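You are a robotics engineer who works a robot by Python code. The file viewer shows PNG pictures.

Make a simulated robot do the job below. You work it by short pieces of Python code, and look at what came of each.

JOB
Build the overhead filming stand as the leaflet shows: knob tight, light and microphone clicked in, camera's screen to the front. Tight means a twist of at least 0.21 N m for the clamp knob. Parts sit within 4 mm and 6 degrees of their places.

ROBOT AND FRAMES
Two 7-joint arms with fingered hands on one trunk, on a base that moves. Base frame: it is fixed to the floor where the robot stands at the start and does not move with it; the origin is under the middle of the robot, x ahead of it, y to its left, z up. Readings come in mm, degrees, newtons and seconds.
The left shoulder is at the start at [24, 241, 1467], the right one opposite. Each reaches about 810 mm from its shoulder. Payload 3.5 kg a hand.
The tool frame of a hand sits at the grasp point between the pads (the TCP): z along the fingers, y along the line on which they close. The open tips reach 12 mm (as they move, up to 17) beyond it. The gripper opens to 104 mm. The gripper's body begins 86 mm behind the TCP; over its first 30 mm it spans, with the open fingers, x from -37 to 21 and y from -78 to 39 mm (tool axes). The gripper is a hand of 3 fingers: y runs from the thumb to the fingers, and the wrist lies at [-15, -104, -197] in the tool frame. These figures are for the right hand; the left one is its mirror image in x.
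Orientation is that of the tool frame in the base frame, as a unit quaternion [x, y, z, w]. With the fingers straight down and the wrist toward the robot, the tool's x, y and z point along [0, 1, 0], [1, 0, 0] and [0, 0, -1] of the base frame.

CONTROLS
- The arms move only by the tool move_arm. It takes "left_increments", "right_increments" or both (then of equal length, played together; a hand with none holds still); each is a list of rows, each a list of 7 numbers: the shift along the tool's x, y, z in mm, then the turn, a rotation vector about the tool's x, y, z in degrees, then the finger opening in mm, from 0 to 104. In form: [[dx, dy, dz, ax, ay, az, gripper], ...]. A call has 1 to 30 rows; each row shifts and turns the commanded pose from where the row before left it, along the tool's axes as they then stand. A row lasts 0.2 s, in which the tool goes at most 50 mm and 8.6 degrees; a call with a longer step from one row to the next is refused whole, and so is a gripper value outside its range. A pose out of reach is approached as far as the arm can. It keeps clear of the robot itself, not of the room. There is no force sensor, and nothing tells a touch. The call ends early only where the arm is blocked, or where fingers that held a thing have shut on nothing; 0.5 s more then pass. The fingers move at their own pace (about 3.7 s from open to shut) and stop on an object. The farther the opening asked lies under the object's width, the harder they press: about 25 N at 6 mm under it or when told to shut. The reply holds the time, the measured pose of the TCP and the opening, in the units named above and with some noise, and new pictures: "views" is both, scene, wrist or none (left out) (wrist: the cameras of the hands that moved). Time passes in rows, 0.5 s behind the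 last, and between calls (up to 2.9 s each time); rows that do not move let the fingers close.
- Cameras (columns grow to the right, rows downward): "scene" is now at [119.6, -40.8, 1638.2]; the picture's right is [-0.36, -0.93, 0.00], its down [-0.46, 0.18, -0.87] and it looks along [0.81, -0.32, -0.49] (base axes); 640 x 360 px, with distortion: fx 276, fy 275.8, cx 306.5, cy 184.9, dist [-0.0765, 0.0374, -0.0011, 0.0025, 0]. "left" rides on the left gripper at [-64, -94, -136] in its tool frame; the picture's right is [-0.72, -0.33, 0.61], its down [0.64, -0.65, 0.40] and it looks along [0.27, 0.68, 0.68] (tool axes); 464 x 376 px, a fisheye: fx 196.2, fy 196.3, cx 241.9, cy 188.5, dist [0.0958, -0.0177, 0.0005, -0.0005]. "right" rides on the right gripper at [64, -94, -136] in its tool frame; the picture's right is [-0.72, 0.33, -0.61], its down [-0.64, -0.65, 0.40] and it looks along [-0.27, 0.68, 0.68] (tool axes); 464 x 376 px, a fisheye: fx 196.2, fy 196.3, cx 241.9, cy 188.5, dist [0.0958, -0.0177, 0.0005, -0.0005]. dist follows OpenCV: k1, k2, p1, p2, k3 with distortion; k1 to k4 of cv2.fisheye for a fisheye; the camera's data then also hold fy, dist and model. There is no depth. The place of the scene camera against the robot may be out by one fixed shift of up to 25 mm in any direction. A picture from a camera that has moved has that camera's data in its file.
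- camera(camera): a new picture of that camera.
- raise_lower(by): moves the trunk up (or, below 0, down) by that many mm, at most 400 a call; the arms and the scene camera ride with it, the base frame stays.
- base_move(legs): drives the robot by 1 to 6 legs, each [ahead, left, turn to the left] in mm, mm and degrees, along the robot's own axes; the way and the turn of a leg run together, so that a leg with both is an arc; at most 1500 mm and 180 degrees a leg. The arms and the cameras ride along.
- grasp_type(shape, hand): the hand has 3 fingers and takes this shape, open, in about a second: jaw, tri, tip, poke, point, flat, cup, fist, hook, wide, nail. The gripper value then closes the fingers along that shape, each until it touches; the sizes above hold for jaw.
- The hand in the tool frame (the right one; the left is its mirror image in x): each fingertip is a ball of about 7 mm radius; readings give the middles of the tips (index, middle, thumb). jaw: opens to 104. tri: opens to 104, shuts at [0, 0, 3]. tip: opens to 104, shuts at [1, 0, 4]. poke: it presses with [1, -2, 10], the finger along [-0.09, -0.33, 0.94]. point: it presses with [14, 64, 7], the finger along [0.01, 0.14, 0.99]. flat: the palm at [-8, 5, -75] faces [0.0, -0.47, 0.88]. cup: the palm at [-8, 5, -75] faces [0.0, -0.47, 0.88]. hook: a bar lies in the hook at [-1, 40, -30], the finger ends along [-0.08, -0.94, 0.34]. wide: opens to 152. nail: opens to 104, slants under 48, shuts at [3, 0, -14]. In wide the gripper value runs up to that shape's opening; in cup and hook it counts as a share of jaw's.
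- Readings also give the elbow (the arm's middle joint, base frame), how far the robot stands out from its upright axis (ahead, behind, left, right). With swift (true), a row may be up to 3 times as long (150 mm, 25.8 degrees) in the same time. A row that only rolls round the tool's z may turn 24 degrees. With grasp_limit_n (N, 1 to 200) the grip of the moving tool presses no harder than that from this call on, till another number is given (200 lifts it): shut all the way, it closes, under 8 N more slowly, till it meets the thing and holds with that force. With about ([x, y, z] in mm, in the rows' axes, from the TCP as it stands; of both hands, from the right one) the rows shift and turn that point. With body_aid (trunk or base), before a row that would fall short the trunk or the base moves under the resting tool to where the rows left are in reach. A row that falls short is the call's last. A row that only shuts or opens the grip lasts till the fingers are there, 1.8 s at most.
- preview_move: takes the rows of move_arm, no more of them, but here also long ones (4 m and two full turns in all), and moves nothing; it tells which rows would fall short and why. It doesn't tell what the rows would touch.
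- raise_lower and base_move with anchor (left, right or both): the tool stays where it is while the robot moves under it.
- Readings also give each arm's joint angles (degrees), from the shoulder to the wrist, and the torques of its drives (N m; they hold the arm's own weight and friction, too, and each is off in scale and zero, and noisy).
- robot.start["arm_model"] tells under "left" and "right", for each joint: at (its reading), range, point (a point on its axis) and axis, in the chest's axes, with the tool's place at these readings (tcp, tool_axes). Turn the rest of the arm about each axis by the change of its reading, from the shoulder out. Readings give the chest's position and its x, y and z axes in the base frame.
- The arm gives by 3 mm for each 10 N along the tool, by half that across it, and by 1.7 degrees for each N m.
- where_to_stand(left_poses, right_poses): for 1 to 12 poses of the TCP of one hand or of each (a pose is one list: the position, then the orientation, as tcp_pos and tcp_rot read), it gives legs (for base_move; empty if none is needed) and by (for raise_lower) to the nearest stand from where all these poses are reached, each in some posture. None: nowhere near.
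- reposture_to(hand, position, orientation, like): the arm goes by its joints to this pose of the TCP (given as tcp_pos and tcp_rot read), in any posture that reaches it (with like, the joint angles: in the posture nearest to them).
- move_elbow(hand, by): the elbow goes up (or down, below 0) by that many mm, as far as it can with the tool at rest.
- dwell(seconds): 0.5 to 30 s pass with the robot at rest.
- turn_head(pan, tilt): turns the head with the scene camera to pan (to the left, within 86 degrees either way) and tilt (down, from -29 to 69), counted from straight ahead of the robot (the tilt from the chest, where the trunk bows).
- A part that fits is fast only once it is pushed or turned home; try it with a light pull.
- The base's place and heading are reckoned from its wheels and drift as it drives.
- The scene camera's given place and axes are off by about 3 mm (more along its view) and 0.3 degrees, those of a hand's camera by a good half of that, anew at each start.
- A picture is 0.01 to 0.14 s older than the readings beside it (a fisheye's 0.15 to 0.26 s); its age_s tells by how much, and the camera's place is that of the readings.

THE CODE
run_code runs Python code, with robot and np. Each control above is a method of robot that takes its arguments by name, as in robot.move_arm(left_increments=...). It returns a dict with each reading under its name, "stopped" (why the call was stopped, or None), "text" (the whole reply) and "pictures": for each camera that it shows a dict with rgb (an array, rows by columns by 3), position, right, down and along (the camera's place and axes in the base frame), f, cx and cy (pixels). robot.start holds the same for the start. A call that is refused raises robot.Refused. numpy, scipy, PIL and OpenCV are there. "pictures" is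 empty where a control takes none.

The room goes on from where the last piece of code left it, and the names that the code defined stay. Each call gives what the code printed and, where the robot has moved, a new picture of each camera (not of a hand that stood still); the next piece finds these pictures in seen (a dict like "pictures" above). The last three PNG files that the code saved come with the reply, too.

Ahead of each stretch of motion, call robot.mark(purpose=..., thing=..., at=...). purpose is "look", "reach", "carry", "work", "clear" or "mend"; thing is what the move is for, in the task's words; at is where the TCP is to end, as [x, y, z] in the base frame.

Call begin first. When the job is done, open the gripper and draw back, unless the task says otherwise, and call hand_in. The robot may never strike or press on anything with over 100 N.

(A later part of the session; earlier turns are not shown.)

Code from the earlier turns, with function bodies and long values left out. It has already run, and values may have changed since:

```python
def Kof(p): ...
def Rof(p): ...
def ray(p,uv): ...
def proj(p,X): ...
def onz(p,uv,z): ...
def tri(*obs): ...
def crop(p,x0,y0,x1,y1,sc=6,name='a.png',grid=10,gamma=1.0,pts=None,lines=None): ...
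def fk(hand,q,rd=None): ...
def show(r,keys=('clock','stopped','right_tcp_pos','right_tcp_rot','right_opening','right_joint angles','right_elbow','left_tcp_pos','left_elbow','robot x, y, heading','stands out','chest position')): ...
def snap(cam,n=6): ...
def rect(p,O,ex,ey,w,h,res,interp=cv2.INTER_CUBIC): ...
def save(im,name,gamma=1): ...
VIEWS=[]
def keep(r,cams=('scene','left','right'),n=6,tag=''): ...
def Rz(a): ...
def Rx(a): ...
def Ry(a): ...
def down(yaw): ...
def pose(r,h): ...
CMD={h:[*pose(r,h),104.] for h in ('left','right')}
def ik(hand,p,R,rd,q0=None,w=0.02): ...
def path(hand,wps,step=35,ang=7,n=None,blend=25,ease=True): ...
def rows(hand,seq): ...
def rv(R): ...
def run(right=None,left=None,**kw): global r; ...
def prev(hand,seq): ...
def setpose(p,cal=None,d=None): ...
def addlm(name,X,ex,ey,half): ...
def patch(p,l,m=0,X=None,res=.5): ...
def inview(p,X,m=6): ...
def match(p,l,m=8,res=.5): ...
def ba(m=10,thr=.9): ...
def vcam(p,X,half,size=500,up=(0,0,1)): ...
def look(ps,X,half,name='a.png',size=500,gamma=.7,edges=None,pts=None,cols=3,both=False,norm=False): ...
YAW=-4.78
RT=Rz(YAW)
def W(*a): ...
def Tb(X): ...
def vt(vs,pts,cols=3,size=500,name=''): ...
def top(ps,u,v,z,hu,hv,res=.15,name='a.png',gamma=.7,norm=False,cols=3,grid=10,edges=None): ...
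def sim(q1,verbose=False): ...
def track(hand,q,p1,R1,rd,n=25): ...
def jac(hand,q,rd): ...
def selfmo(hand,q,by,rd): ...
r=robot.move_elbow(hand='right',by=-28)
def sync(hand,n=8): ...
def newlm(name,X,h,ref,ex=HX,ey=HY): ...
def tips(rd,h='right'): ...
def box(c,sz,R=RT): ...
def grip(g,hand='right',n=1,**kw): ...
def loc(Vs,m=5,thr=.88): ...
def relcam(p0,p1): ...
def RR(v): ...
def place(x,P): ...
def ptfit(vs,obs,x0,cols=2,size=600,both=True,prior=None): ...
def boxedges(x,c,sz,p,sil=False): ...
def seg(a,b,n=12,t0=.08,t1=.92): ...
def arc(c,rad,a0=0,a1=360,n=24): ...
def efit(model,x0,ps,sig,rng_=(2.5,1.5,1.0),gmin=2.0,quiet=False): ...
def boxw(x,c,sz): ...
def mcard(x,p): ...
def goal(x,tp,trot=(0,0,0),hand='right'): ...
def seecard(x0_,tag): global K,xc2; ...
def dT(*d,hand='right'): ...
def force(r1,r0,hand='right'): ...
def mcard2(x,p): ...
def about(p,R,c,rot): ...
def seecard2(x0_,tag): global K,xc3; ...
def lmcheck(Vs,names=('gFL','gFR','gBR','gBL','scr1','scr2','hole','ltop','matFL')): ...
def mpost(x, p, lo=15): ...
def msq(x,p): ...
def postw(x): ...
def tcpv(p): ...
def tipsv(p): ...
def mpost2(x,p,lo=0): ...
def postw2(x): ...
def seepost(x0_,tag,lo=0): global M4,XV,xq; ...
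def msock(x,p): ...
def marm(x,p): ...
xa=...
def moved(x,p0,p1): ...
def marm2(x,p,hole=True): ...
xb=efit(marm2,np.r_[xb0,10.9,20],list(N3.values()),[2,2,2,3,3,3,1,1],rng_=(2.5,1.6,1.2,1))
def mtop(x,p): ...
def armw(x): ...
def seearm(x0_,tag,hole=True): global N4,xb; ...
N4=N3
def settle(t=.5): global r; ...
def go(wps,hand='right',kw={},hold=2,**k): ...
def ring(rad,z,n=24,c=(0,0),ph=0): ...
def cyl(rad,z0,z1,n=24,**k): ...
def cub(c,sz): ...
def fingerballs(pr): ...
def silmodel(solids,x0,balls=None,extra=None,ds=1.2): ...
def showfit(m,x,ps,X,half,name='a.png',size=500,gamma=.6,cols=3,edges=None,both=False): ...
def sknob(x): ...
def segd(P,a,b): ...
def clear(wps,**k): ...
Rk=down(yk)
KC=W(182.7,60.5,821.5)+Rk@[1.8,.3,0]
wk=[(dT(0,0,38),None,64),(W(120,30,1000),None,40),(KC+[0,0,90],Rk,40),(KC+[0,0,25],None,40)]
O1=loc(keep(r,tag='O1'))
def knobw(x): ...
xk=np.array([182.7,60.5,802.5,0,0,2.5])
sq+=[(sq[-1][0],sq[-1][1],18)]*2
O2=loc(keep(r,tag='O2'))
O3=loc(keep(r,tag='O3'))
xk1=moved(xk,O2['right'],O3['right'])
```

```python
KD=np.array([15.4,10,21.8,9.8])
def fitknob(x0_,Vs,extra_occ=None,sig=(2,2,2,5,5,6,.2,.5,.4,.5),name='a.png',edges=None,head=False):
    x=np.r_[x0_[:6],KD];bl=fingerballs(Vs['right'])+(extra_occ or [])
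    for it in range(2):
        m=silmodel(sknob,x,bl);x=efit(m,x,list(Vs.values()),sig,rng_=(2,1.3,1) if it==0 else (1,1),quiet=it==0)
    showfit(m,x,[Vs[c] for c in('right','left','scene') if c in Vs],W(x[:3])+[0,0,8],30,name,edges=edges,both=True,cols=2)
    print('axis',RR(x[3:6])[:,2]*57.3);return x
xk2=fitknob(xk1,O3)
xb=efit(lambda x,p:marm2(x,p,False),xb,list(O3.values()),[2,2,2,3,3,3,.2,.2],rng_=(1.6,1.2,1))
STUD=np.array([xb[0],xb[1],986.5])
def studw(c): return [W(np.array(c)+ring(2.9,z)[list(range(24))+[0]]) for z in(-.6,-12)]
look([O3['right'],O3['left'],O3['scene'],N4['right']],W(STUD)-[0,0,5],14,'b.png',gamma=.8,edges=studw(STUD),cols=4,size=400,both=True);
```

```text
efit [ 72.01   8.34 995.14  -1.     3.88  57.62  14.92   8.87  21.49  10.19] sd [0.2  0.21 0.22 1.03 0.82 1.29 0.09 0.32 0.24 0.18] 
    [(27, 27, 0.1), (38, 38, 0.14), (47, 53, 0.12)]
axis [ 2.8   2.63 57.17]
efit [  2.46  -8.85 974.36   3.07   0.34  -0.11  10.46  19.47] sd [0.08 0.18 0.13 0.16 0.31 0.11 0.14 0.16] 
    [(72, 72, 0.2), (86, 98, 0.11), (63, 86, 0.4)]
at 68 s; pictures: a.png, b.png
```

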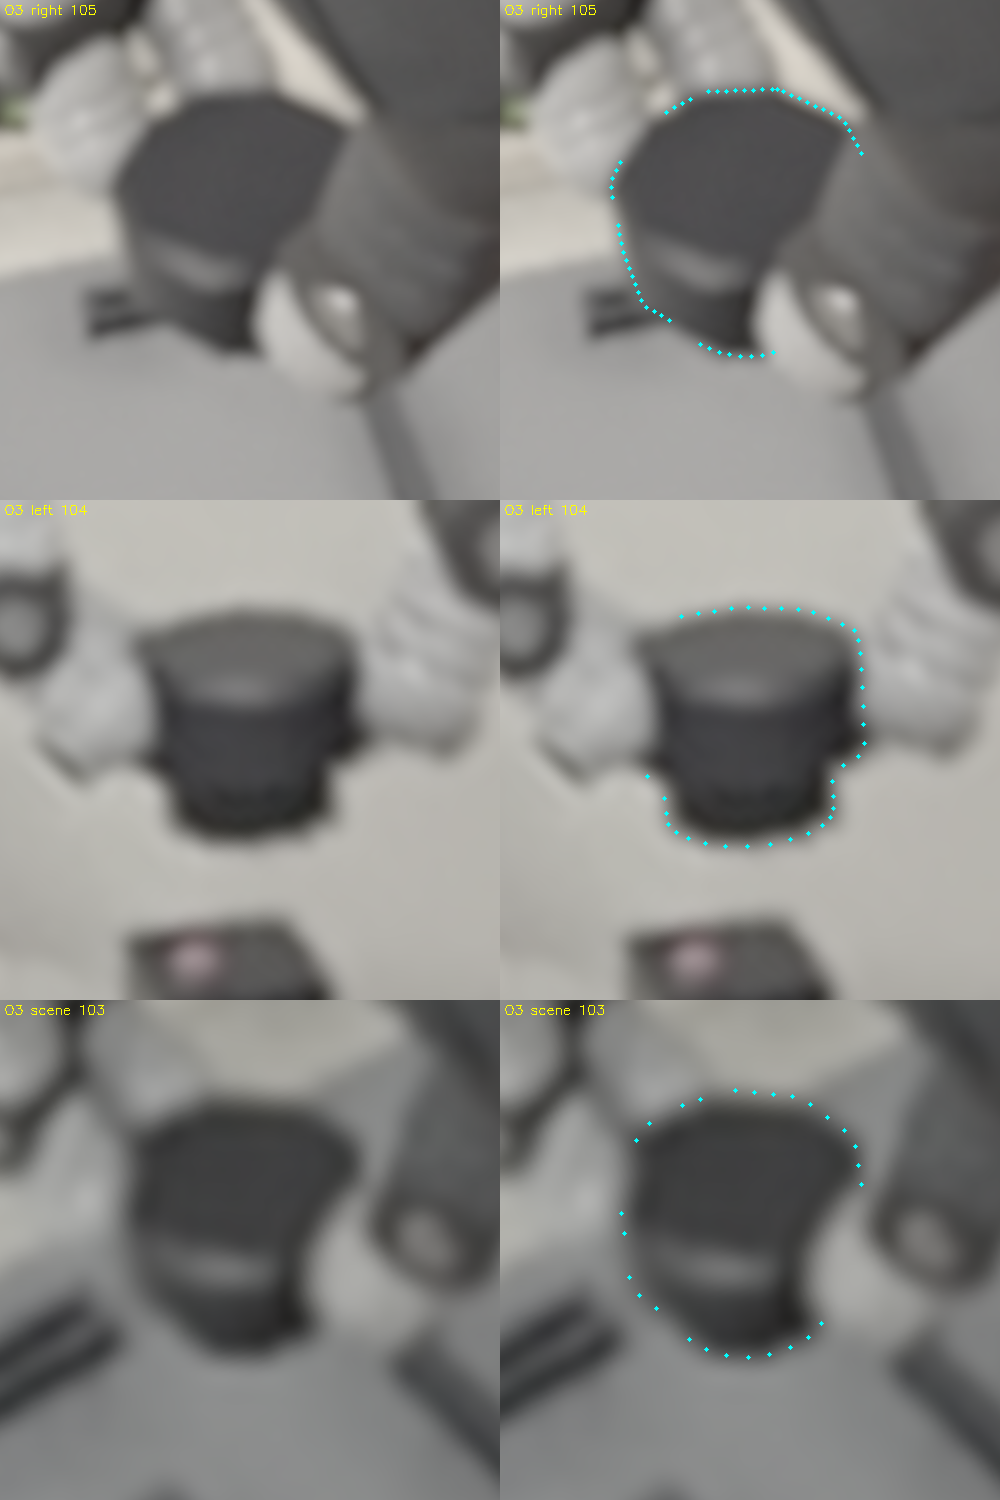

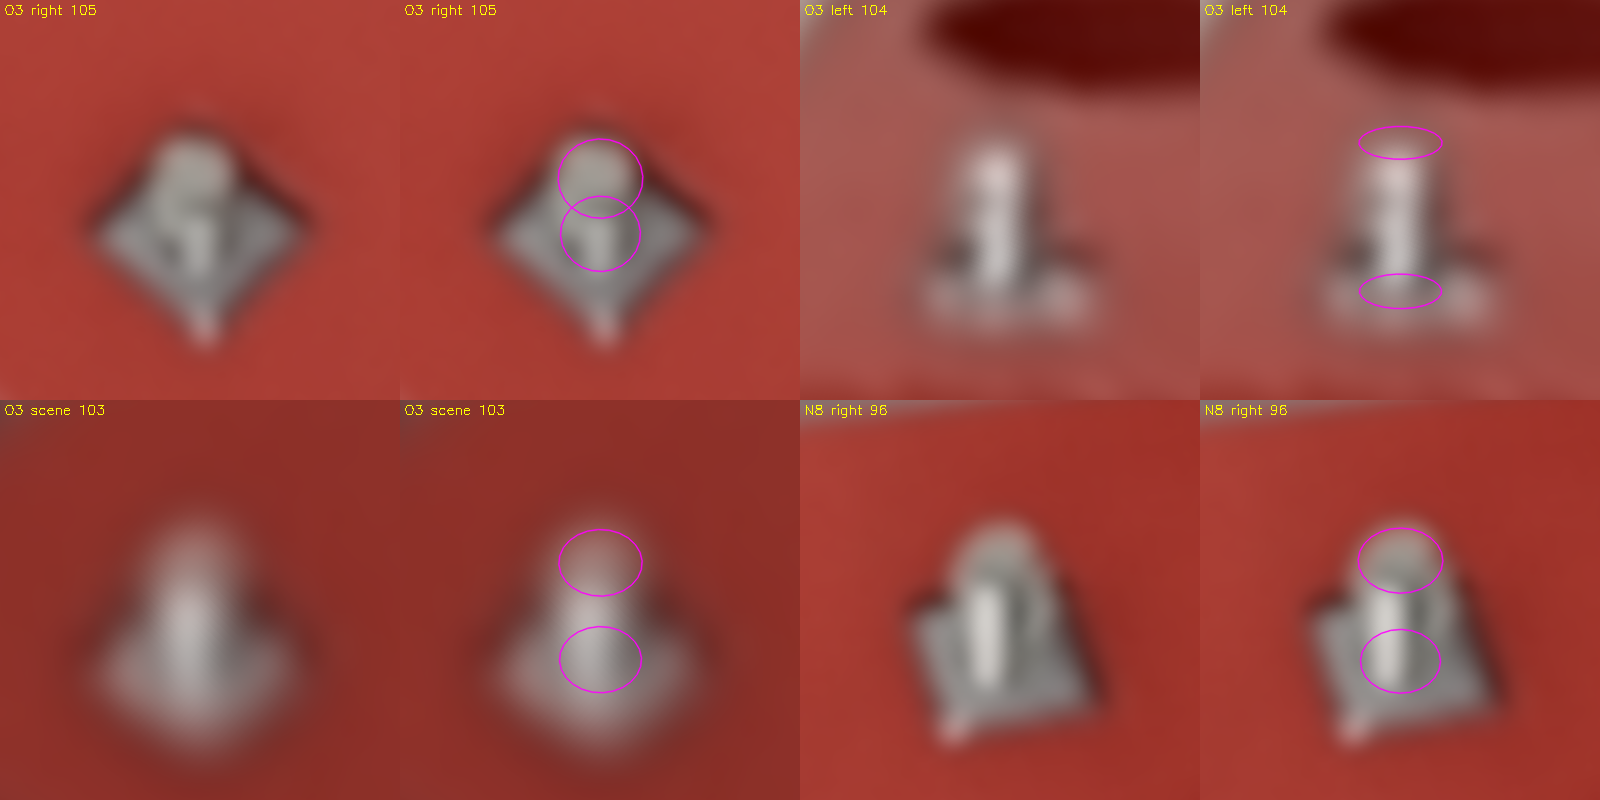

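```python
STUD=np.array([2.75,-8.65,986.3]);KD=np.array([15.0,9.2,21.6,10.1])
KY=xk2[5]+85
pa,Ra=goal(xk2,STUD+[4,1,13],(0,0,KY));pb,Rb=goal(xk2,STUD+[0,0,3.5],(0,0,KY))
off=RT@np.array([-1.3,-.6,-.5])
wk=[(pa+off,Ra,18),(pb+off,Rb,18)]
clear(wk,step=10,ang=8)
go(wk,step=10,ang=8,blend=5)
rfree=r
O4=loc(keep(r,tag='O4'));xk3=moved(xk2,O3['right'],O4['right']);print(xk3)
xk3=fitknob(xk3,O4,edges=studw(STUD))
```

```text
0 [  67.    9. 1015.] [ 38.  55. -36. 119.  58. -70.  13.] e0.0 stand [188. 180.  92. 168.  53.  36.] left 174 wall 118
2 [  55.    5. 1016.] [ 38.  57. -35. 115.  73. -67.  -9.] e0.0 stand [189. 186.  88. 169.  43.  31.] left 176 wall 111
4 [  43.    1. 1016.] [ 39.  57. -34. 110.  86. -71. -30.] e0.0 stand [187. 186.  86. 174.  34.  30.] left 173 wall 110
6 [  31.   -3. 1017.] [ 42.  55. -35. 104.  95. -78. -48.] e0.0 stand [183. 186.  84. 172.  29.  28.] left 173 wall 114
8 [  19.   -6. 1018.] [ 45.  53. -36.  99. 101. -88. -63.] e0.0 stand [179. 185.  83. 169.  27.  25.] left 177 wall 120
10 [   7.  -10. 1018.] [ 48.  50. -38.  94. 103. -98. -76.] e0.0 stand [175. 185.  82. 166.  21.  25.] left 184 wall 128
12 [   0.  -12. 1009.] [ 47.  50. -39.  93. 103. -99. -79.] e0.0 stand [168. 175.  73. 156.  12.  18.] left 186 wall 128
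t 70.9 stopped None {"right joints allow a turn about the tool's z of": [210.0, -120.0]}
right at [ 720.9 -411.6 1008.4] err [-0.83  0.05 -0.69] rot err [-0.17 -0.01  0.26] open 23.5 elbow [486.6, -559.7, 1151.0]
  q [47.8, 50.3, -39.3, 93.3, 103.7, -98.8, -79.5] tau [9.08, 4.47, 4.91, 1.25, 0.65, 0.09, -0.13] tips [[4.4, 19.2, 3.7], [-11.0, 19.0, 3.4], [0.1, -18.1, 1.9]] chest [433.1, -66.2, 1289.2]
  T [  -0.39  -12.17 1008.4 ] cmd [   0.45  -12.15 1009.09] errT [-0.84 -0.02 -0.69]
loc scene 32 [ 0.01  0.03 -0.09 -0.01 -0.    0.  ] 0.04
loc left 24 [ 0.53 -0.13 -0.51  0.1   0.13  0.11] 0.09
loc right 11 [-0.17  1.13  0.67 -0.15 -0.15 -0.09] 0.2
[  0.91  -8.73 988.86   0.02   0.23 142.66  14.92   8.87  21.49  10.19]
efit [  1.25  -9.78 989.83  -1.2    1.7  144.27  15.02   9.09  21.69  10.12] sd [0.23 0.34 0.23 1.51 2.04 1.35 0.13 0.36 0.28 0.23] 
    [(20, 22, 0.19), (11, 11, 0.04), (47, 52, 0.09)]
axis [-0.47  1.5  57.28]
at 71 s; pictures: scene, right, a.png
```

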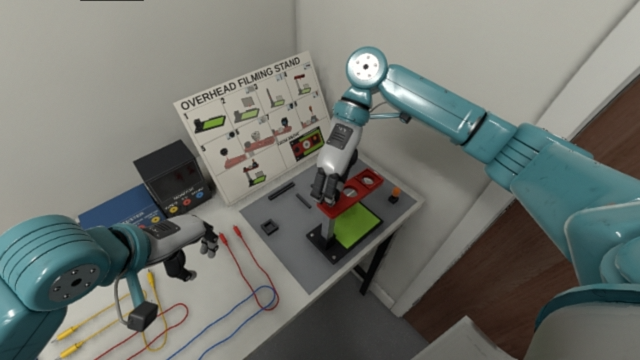

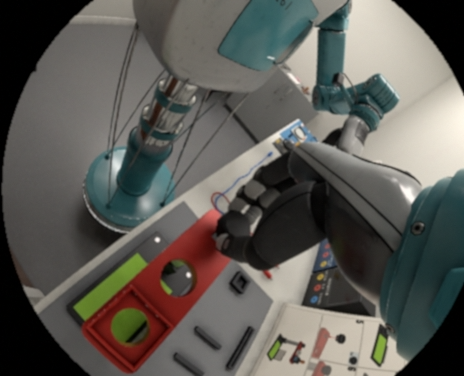

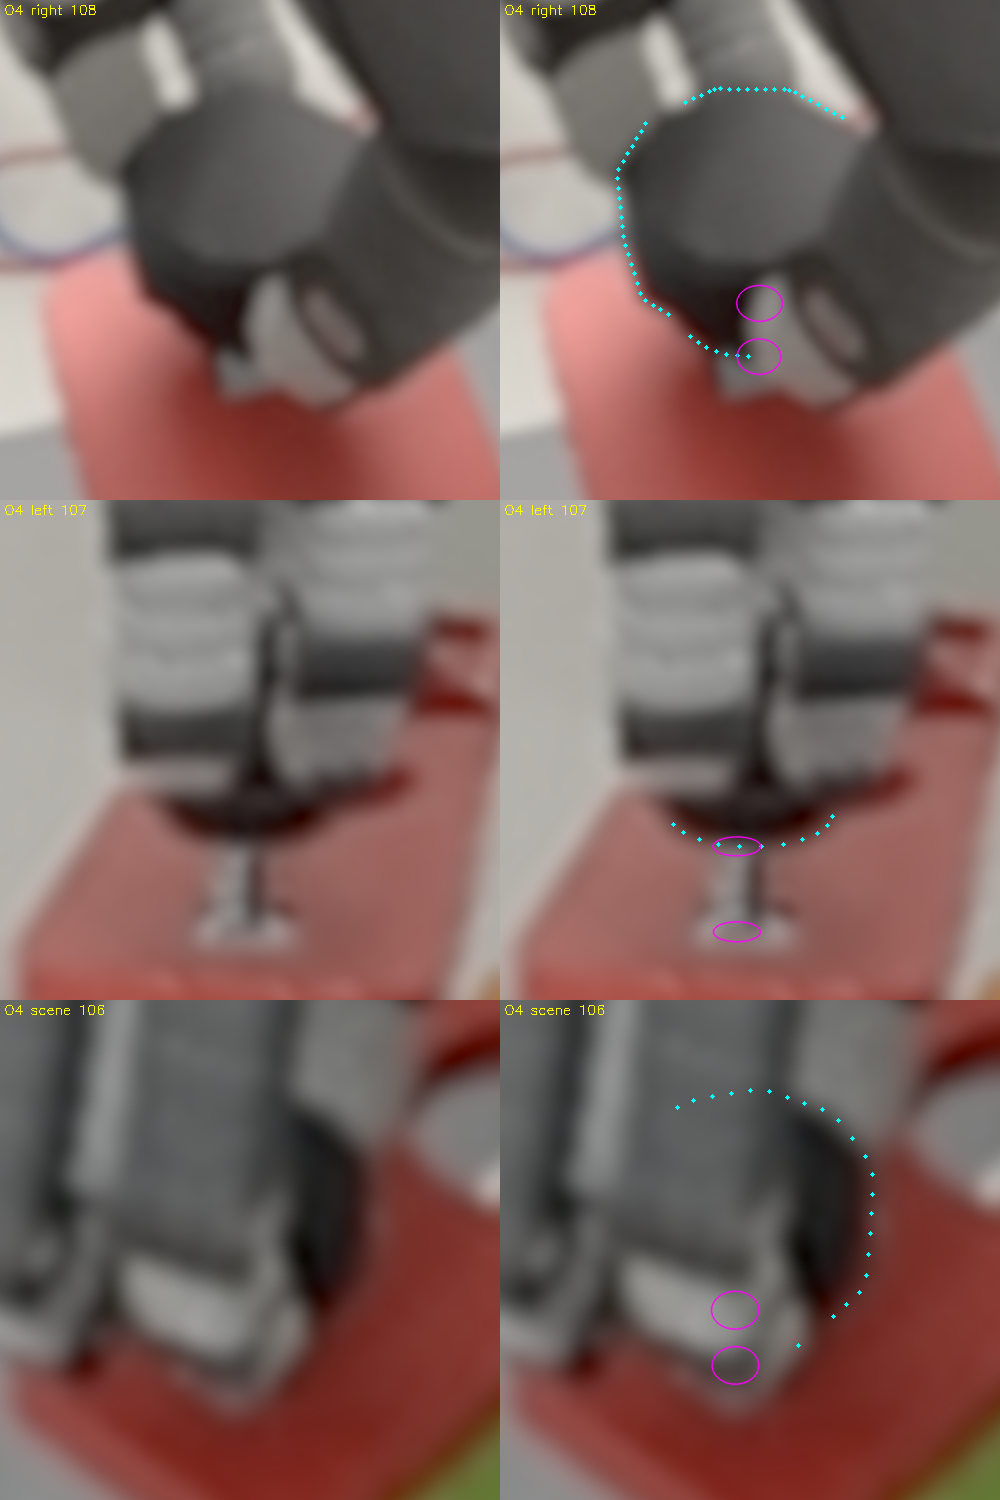

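```python
def marm3(x,p):
    w=26.15
    return np.vstack([seg([w,-15,0],[w,-85,0],20),seg([-w,-15,0],[-w,-85,0],20),arc([0,xa[8],0],xa[9]/2,n=30),arc([0,xa[10],0],xa[11]/2,n=24)])
XB=efit(marm3,xb[:6],[O3['right'],O3['left'],O4['scene'],O2['scene'],O4['right']],[.3,.3,.3,1,1,1],rng_=(1.5,1,1))
efit(marm3,XB,[O4['right']],[2,2,2,.01,.01,.3],rng_=(1.5,1,1))
go([(dT(1.3,.7,-2.3),None,18)],n=1)
O5=loc(keep(r,tag='O5'));xk4=moved(xk3,O4['right'],O5['right']);print(xk4)
xk4=fitknob(xk4,O5,edges=studw(STUD),sig=(2,2,2,1,1,2,.1,.2,.2,.2))
```

```text
efit [  2.15  -8.85 974.84   3.85   1.11   0.18] sd [0.09 0.08 0.18 0.14 0.23 0.09] 
    [(70, 94, 0.22), (80, 94, 0.12), (69, 94, 0.19), (72, 94, 0.15), (67, 94, 0.22)]
efit [  2.15  -8.76 974.4    3.85   1.11   0.22] sd [0.15 0.11 0.3  0.01 0.01 0.13] 
    [(67, 94, 0.2)]
t 71.6 stopped None {"right joints allow a turn about the tool's z of": [210.0, -110.0]}
right at [ 723.3 -410.7 1006.9] err [0.21 0.36 0.11] rot err [-0.17 -0.01  0.14] open 23.6 elbow [491.4, -556.0, 1152.3]
  q [47.7, 50.1, -39.5, 93.1, 103.4, -98.6, -79.6] tau [8.44, 4.6, 5.03, 1.47, 0.76, 0.02, -0.1] tips [[5.5, 18.7, 3.1], [-10.6, 20.0, 3.4], [0.4, -17.6, 2.2]] chest [433.0, -66.3, 1289.2]
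  T [   1.93  -11.08 1006.9 ] cmd [   1.75  -11.45 1006.79] errT [0.18 0.37 0.11]
loc scene 32 [ 0.02  0.01 -0.1  -0.01 -0.   -0.  ] 0.04
loc left 24 [ 0.48 -0.14 -0.57  0.1   0.13  0.11] 0.08
loc right 11 [ 0.06  1.14  0.78 -0.16 -0.05 -0.01] 0.21
[  2.15  -9.25 987.73  -1.2    1.68 144.19  15.02   9.09  21.69  10.12]
efit [  2.4   -9.07 987.54  -1.27   1.51 144.4   15.14   9.09  21.75  10.23] sd [0.15 0.19 0.17 0.82 0.89 1.09 0.08 0.18 0.16 0.13] 
    [(20, 21, 0.1), (12, 12, 0.1), (47, 55, 0.1)]
axis [-0.56  1.38 57.28]
at 72 s; pictures: scene, a.png
```

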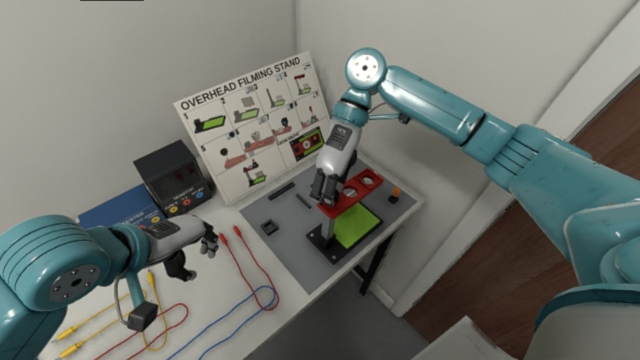

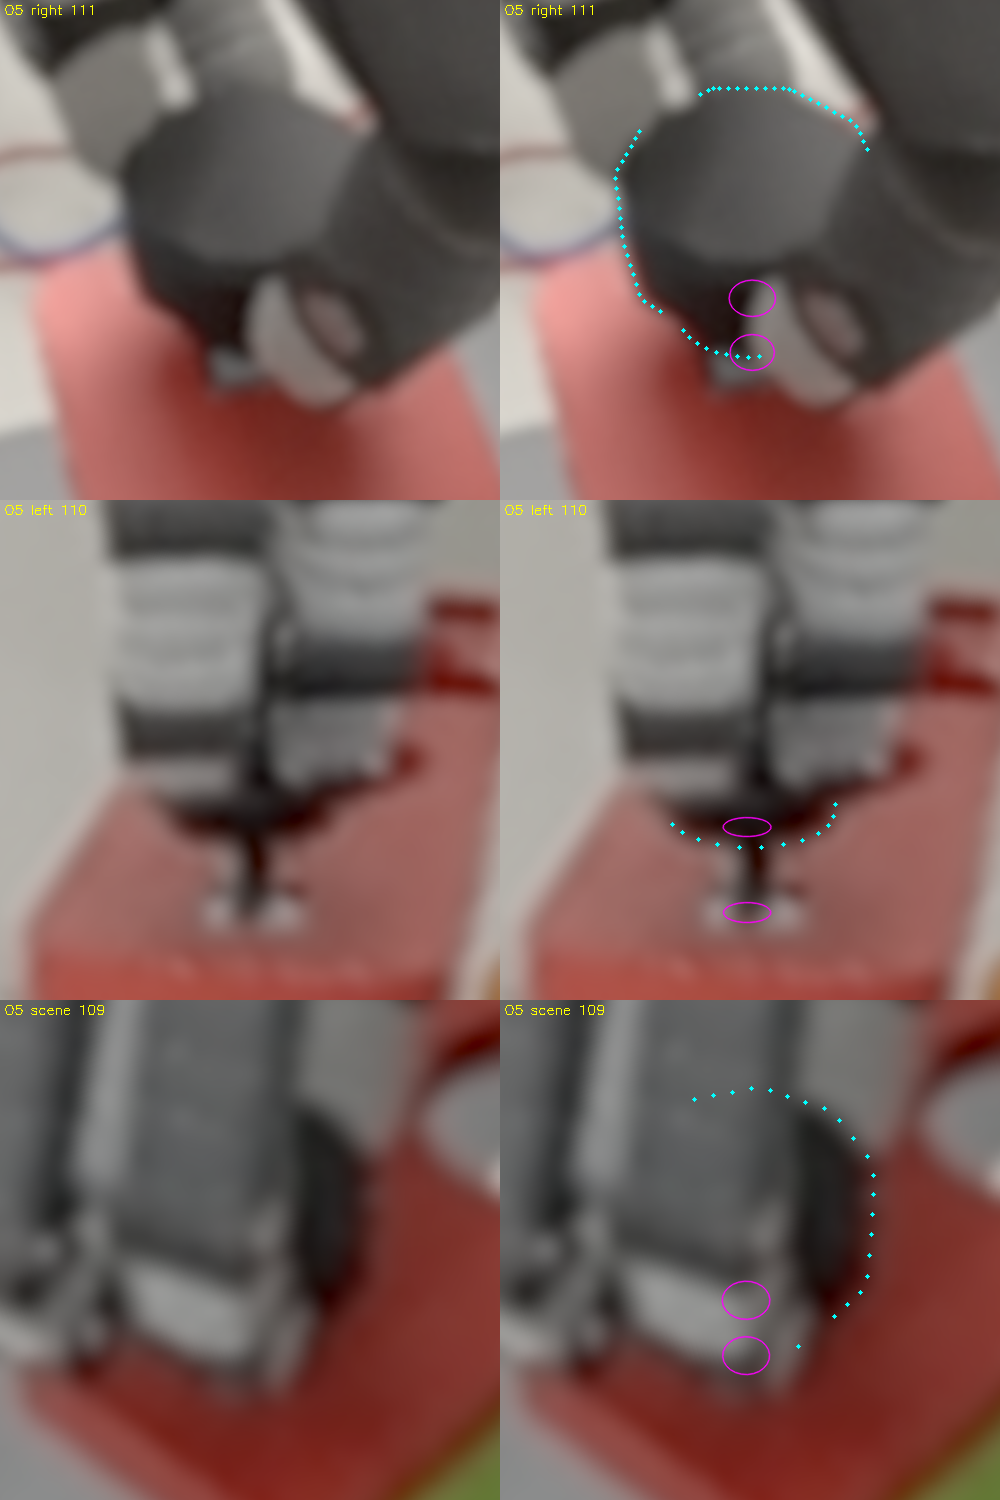

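```python
robot.mark(purpose='work',thing='clamp knob',at=W(2,-11,994).tolist())
go([(dT(.4,.5,-1),None,18),(dT(.4,.5,-6),None,18)],step=1.8,ease=False,blend=0)
def seeknob(tag,dz=0,sig=(2,2,2,1.5,1.5,4,.1,.2,.2,.2)):
    global O5,xk4
    On=loc(keep(r,tag=tag));x=moved(xk4,O5['right'],On['right']);print('if rigid',x[:6],'F',force(r,rfree));O5=On;x[2]+=dz
    xk4=fitknob(x,O5,edges=studw(STUD),sig=sig)
seeknob('O6')
```

```text
t 72.9 stopped None {"right joints allow a turn about the tool's z of": [210.0, -110.0]}
right at [ 722.3 -409.8 1000.9] err [-1.23  0.79  0.11] rot err [-0.17 -0.01  0.14] open 23.4 elbow [488.6, -555.8, 1148.2]
  q [47.3, 49.8, -39.7, 92.7, 102.9, -98.3, -80.2] tau [8.44, 4.6, 5.33, 1.5, 0.67, 0.07, -0.19] tips [[5.5, 18.7, 3.1], [-10.6, 20.0, 3.4], [0.4, -17.6, 2.2]] chest [433.0, -66.3, 1289.2]
  T [   0.86  -10.26 1000.9 ] cmd [   2.15  -10.95 1000.79] errT [-1.29  0.69  0.11]
loc scene 32 [ 0.01  0.02 -0.11 -0.01 -0.   -0.  ] 0.03
loc left 24 [ 0.5  -0.11 -0.6   0.1   0.12  0.11] 0.08
loc right 11 [ 0.    0.69  0.25 -0.19  0.02  0.04] 0.12
if rigid [  2.83  -8.44 981.73  -1.29   1.45 144.39] F [ 0.79  0.01 -0.09]
efit [  3.19  -8.63 981.86  -1.74   1.26 143.3   15.18   9.07  21.76  10.16] sd [0.18 0.23 0.19 1.06 1.21 1.28 0.08 0.18 0.16 0.14] 
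    [(19, 20, 0.2), (11, 12, 0.11), (47, 51, 0.14)]
axis [-0.95  1.32 57.28]
at 73 s; pictures: scene, right, a.png
```

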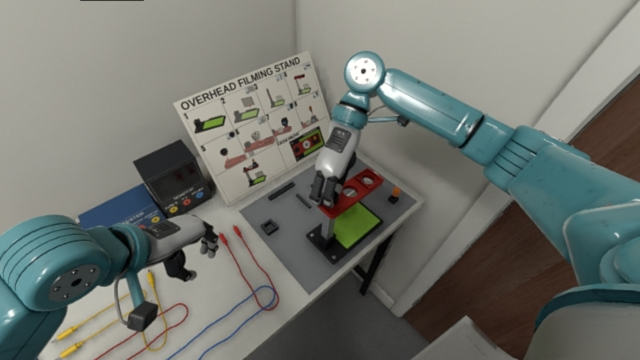

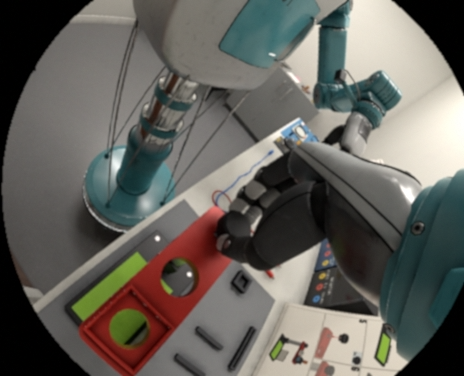

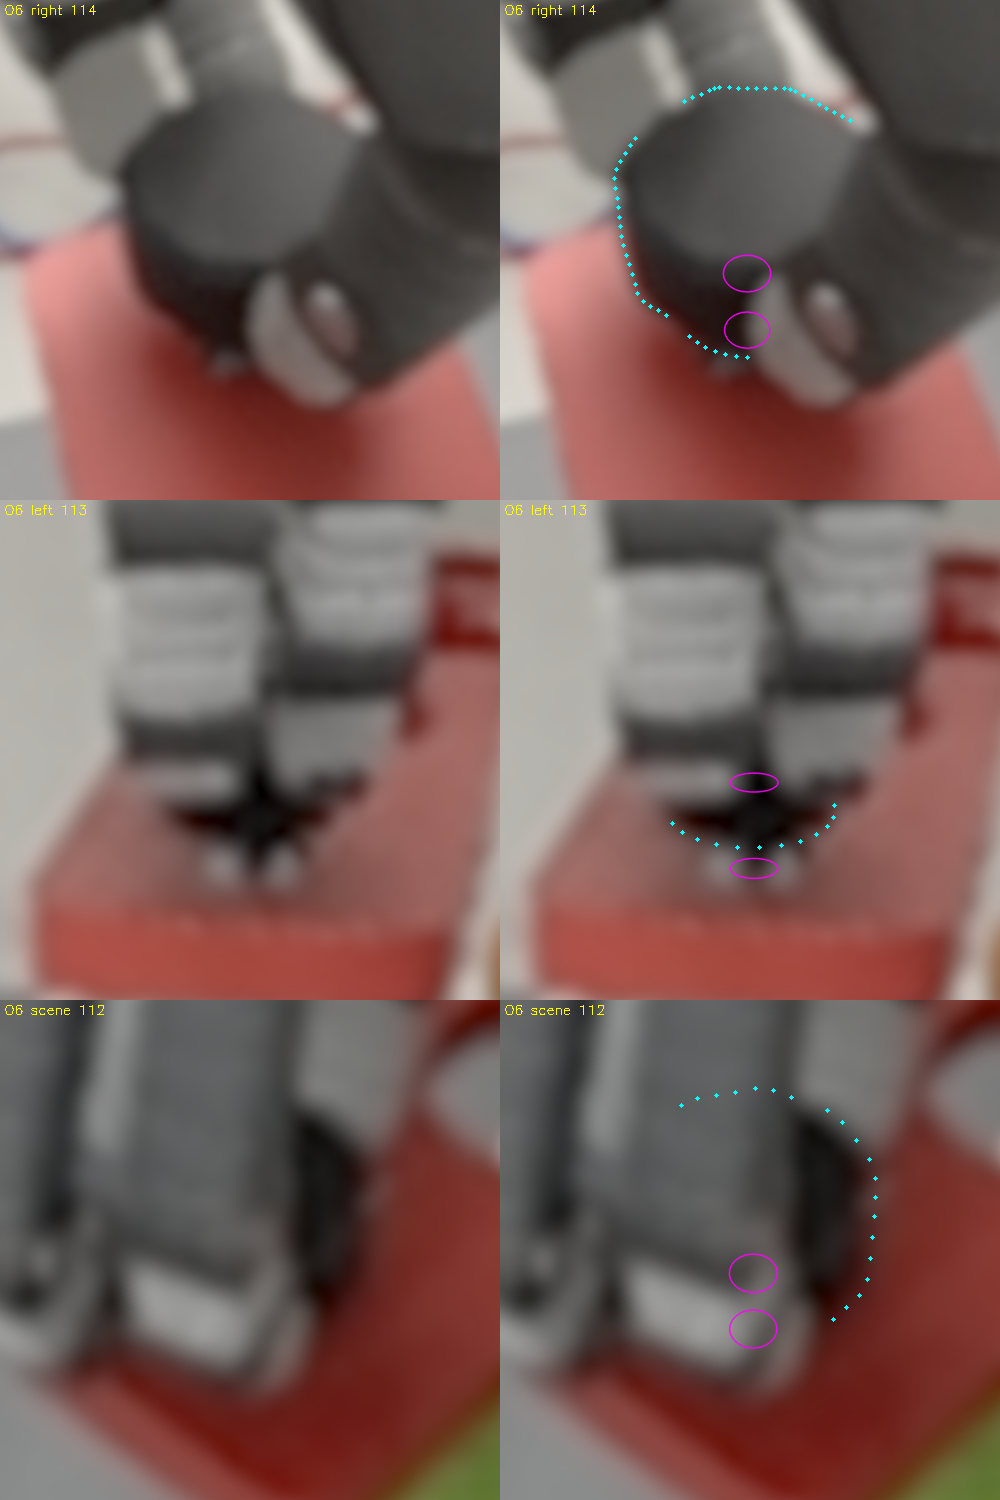

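```python
go([(dT(-.2,0,-6),None,18)],step=2,ease=False,blend=0)
seeknob('O7')
```

```text
t 74.2 stopped None {"right joints allow a turn about the tool's z of": [210.0, -110.0]}
right at [ 724.2 -410.5  997.3] err [0.87 0.07 2.51] rot err [-0.15 -0.24  0.01] open 24.1 elbow [489.5, -552.3, 1149.2]
  q [46.9, 49.7, -39.8, 92.5, 102.5, -97.9, -80.7] tau [7.0, 4.83, 3.54, 0.85, -0.38, 0.14, -0.23] tips [[5.5, 18.7, 3.1], [-10.6, 20.0, 3.4], [0.4, -17.6, 2.2]] chest [432.7, -65.9, 1289.2]
  T [  2.81 -10.8  997.3 ] cmd [  1.95 -10.95 994.79] errT [0.86 0.15 2.51]
loc scene 32 [ 0.03  0.02 -0.12 -0.01  0.   -0.  ] 0.04
loc left 24 [ 0.53 -0.18 -0.59  0.11  0.12  0.11] 0.09
loc right 10 [-0.26  0.77  0.53 -0.17 -0.05  0.03] 0.18
if rigid [  3.32  -8.   978.63  -1.91   1.41 143.26] F [0.   0.77 5.8 ]
efit [  2.99  -7.71 979.31  -1.22  -1.   142.43  15.03   9.14  21.76  10.39] sd [0.19 0.24 0.18 1.09 1.25 1.23 0.08 0.19 0.17 0.15] 
    [(19, 21, 0.22), (10, 10, 0.15), (48, 58, 0.11)]
axis [-1.12 -0.42 57.29]
at 74 s; pictures: scene, right, a.png
```

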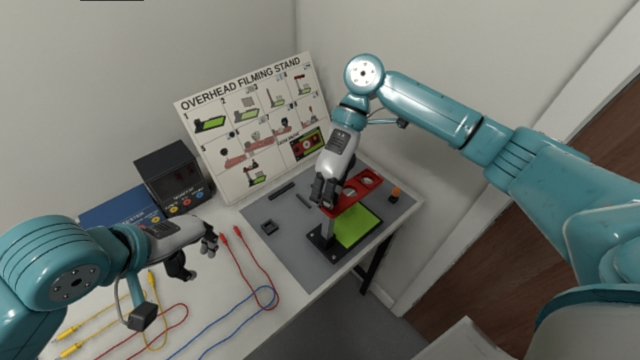

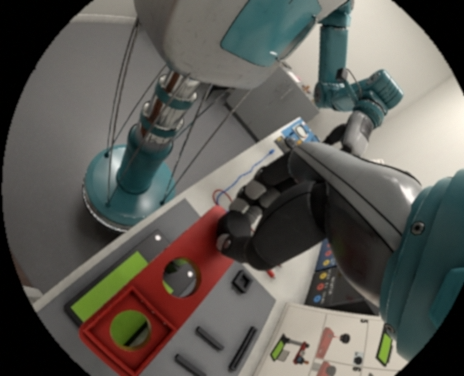

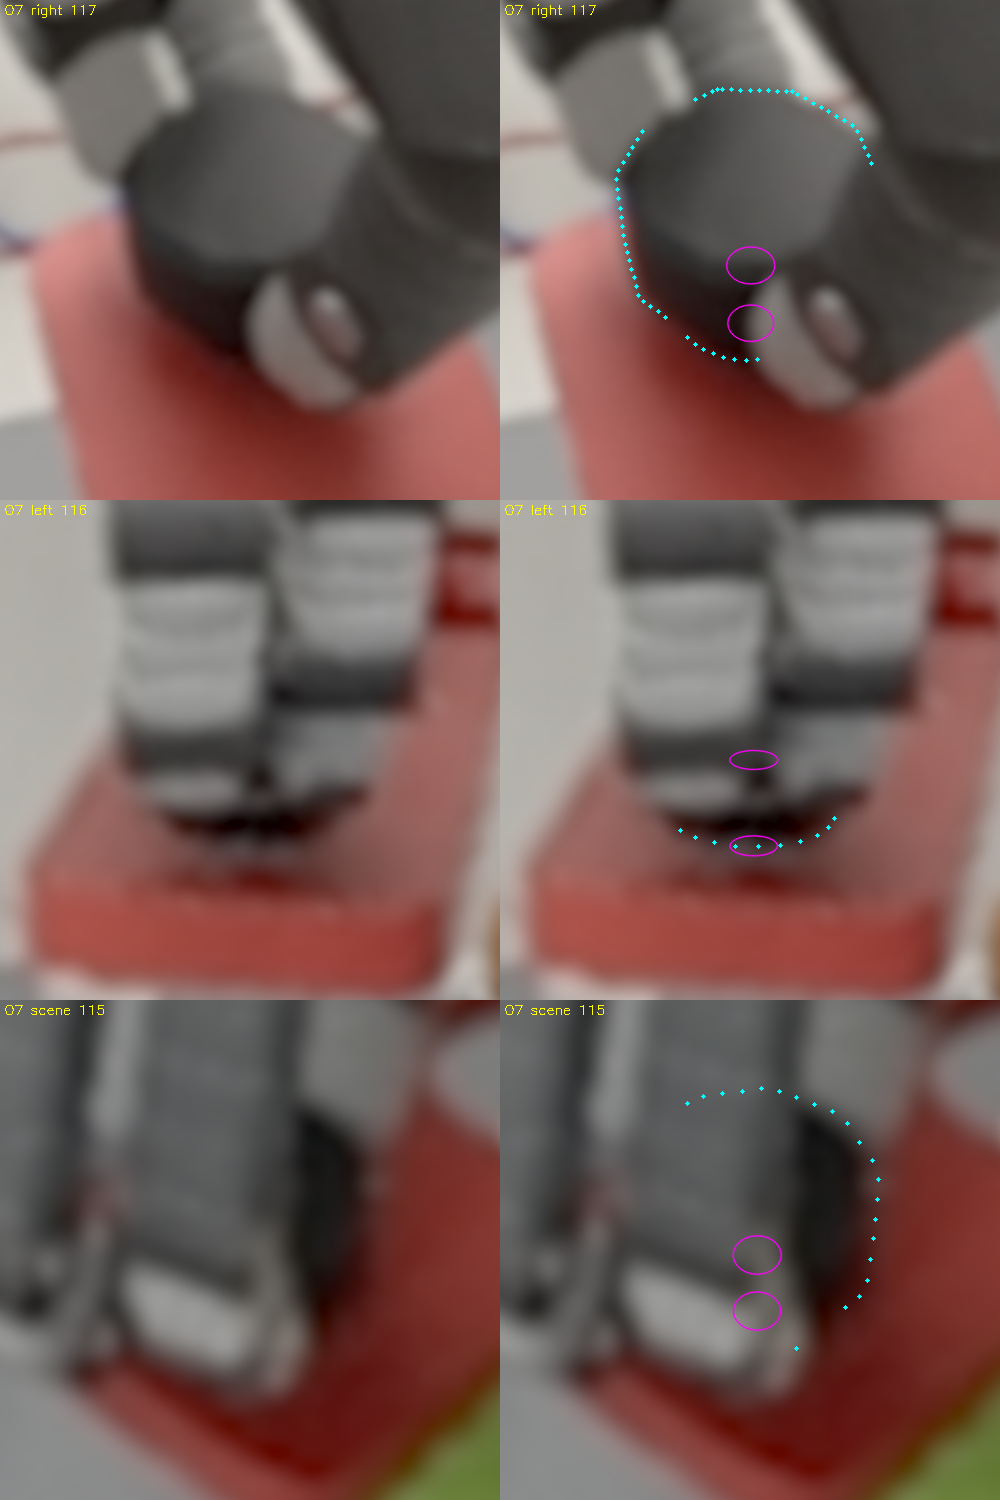

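```python
AX=np.array([2.7,-8.3,990.])
def turnseq(deg,dz,g,per=8,start=None,shift=(0,0,0)):
    p0,R0=(CMD['right'][:2] if start is None else start[:2]);n=int(np.ceil(abs(deg)/per));o=[]
    for k in range(1,n+1):
        p,R=about(p0,R0,AX,[0,0,deg*k/n]);o.append((p+RT@(np.array(shift)+[0,0,dz])*k/n,R,g))
    return o
def runseq(sq,hold=1,**kw):
    sq=sq+[sq[-1]]*hold
    t=robot.preview_move(right_increments=rows('right',sq))['text']
    if 'every row is in reach' not in t: raise RuntimeError(t)
    run(right=sq,**kw);print('  T',Tb(pose(r,'right')[0]),'errT',RT.T@(pose(r,'right')[0]-CMD['right'][0]))
    if r['stopped'] or any('out of reach' in k for k in r): sync('right');raise RuntimeError('ended early')
runseq(turnseq(-144,-.8,18))
seeknob('O8')
xb=efit(lambda x,p:marm2(x,p,False),xb,list(O5.values()),[2,2,2,3,3,3,.2,.2],rng_=(1.6,1.2,1))
```

```text
t 78.3 stopped None {"right joints allow a turn about the tool's z of": [10.0, -270.0]}
right at [ 722.2 -405.6  995. ] err [-1.37 -0.26  1.01] rot err [ 0.16 -0.64  0.38] open 23.8 elbow [433.3, -516.6, 1075.5]
  q [23.0, 43.4, -35.6, 139.2, 9.5, -109.2, 74.5] tau [3.9, 4.59, 1.56, -0.44, -0.55, -0.69, -0.27] tips [[5.5, 18.7, 3.1], [-10.6, 20.0, 3.4], [1.5, -18.2, 2.5]] chest [432.4, -65.1, 1288.3]
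  T [  0.41  -6.09 995.  ] errT [-1.34 -0.37  1.01]
loc scene 32 [ 0.08  0.07 -0.04 -0.01 -0.01  0.  ] 0.04
loc left 24 [-0.08 -0.09 -0.26  0.11  0.01  0.06] 0.08
loc right 32 [-0.63  0.03 -0.33  0.04 -0.04 -0.46] 0.11
if rigid [  2.09  -7.98 979.04  -1.05   0.01  -0.82] F [ 2.73  0.58 10.5 ]
efit [  1.99  -9.4  977.67  -0.61   1.14  -3.22  15.17   9.15  21.76  10.21] sd [0.23 0.29 0.25 0.94 0.91 1.22 0.08 0.18 0.16 0.15] 
    [(7, 12, 0.25), (26, 29, 0.15), (47, 47, 0.1)]
axis [ 1.16  0.58 57.29]
efit [  2.7  -10.28 973.65   5.82   1.03   0.16  10.81  19.47] sd [0.1  0.24 0.19 0.21 0.42 0.11 0.16 0.19] 
    [(37, 72, 0.29), (76, 98, 0.25), (61, 86, 0.26)]
at 78 s; pictures: scene, right, a.png
```

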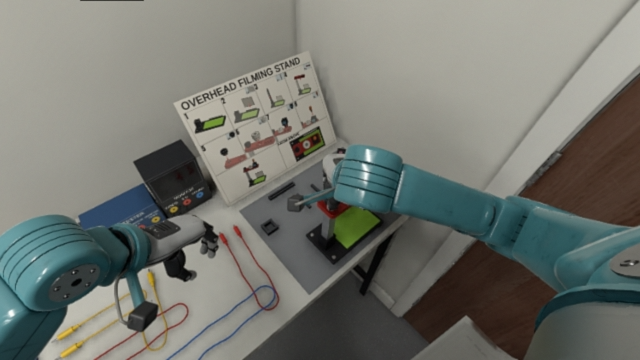

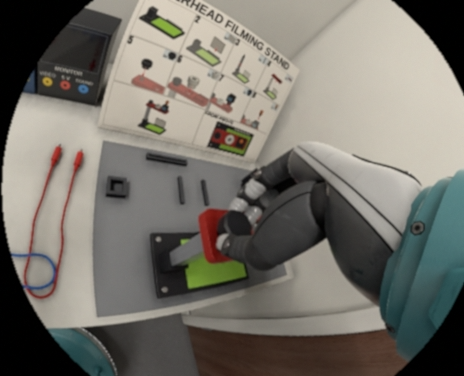

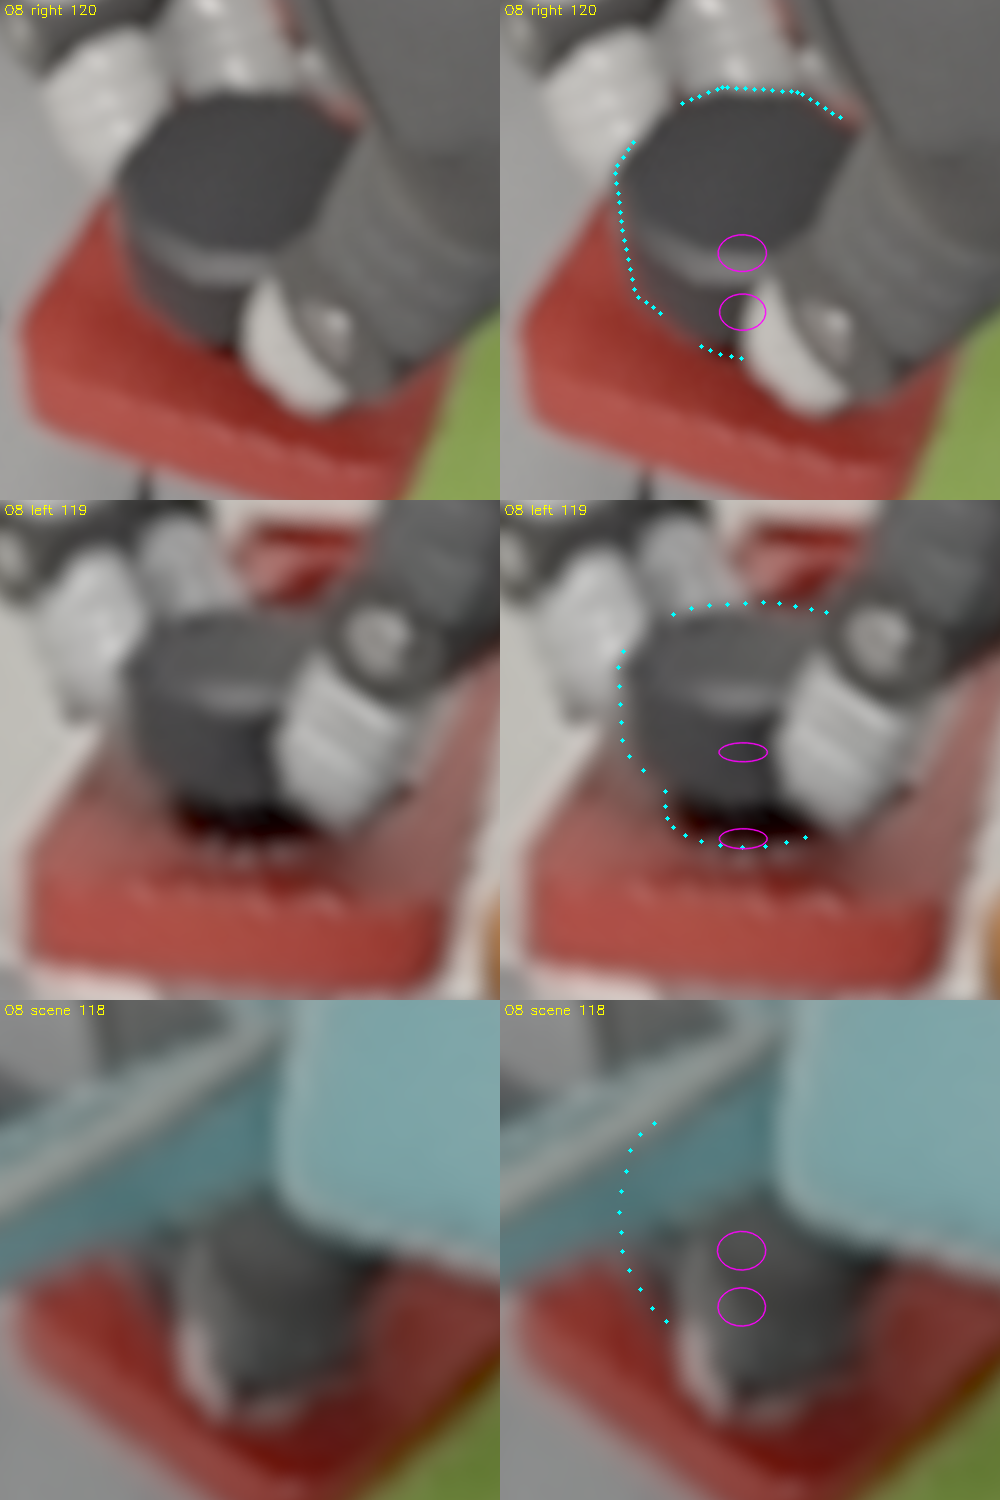

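```python
pg,Rg=CMD['right'][:2]
run(right=[(pg+[0,0,1.5],Rg,40),(pg+[0,0,1.5],Rg,40)])
def freeknob(tag,x0_,cams=('left','right')):
    global O5,xk4
    O5=loc(keep(r,tag=tag))
    xk4=fitknob(np.array(x0_,float),{c:O5[c] for c in cams},edges=studw(STUD),sig=(1.5,1.5,2,.7,.7,6,.1,.2,.2,.2))
freeknob('O9',[2.3,-9,978,0,0,-2])
look([O3['left'],VIEWS[116],VIEWS[119],O5['left']],W(2,-30,980),40,'b.png',gamma=.8,cols=4,size=450,edges=armw(np.array([2.5,-8.9,974.3,3.1,.3,0])));
```

```text
t 79.1 stopped None {"right joints allow a turn about the tool's z of": [10.0, -270.0]}
right at [ 721.1 -407.1  994.3] err [-2.47 -1.76 -1.19] rot err [ 0.14 -0.28  0.12] open 31.4 elbow [435.5, -516.3, 1076.2]
  q [22.9, 43.4, -35.8, 139.0, 9.3, -109.3, 74.5] tau [5.24, 4.23, 3.58, 1.91, -1.27, 0.32, -0.14] tips [[6.8, 22.4, 3.7], [-12.4, 22.9, 2.8], [0.8, -20.8, 2.5]] chest [432.9, -65.9, 1288.2]
loc scene 32 [ 0.04  0.09 -0.08 -0.   -0.01  0.  ] 0.04
loc left 24 [ 0.4  -0.17 -0.22  0.09  0.16  0.1 ] 0.08
loc right 30 [-0.84  0.42 -0.98 -0.18 -0.06 -0.01] 0.13
efit [  1.91  -9.05 978.36  -0.62   1.32  -7.08  15.02   8.98  21.94  10.23] sd [0.17 0.26 0.26 0.6  0.57 1.22 0.07 0.18 0.16 0.14] 
    [(30, 37, 0.15), (62, 70, 0.18)]
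axis [ 1.36  0.53 57.28]
at 79 s; pictures: scene, right, a.png, b.png
```

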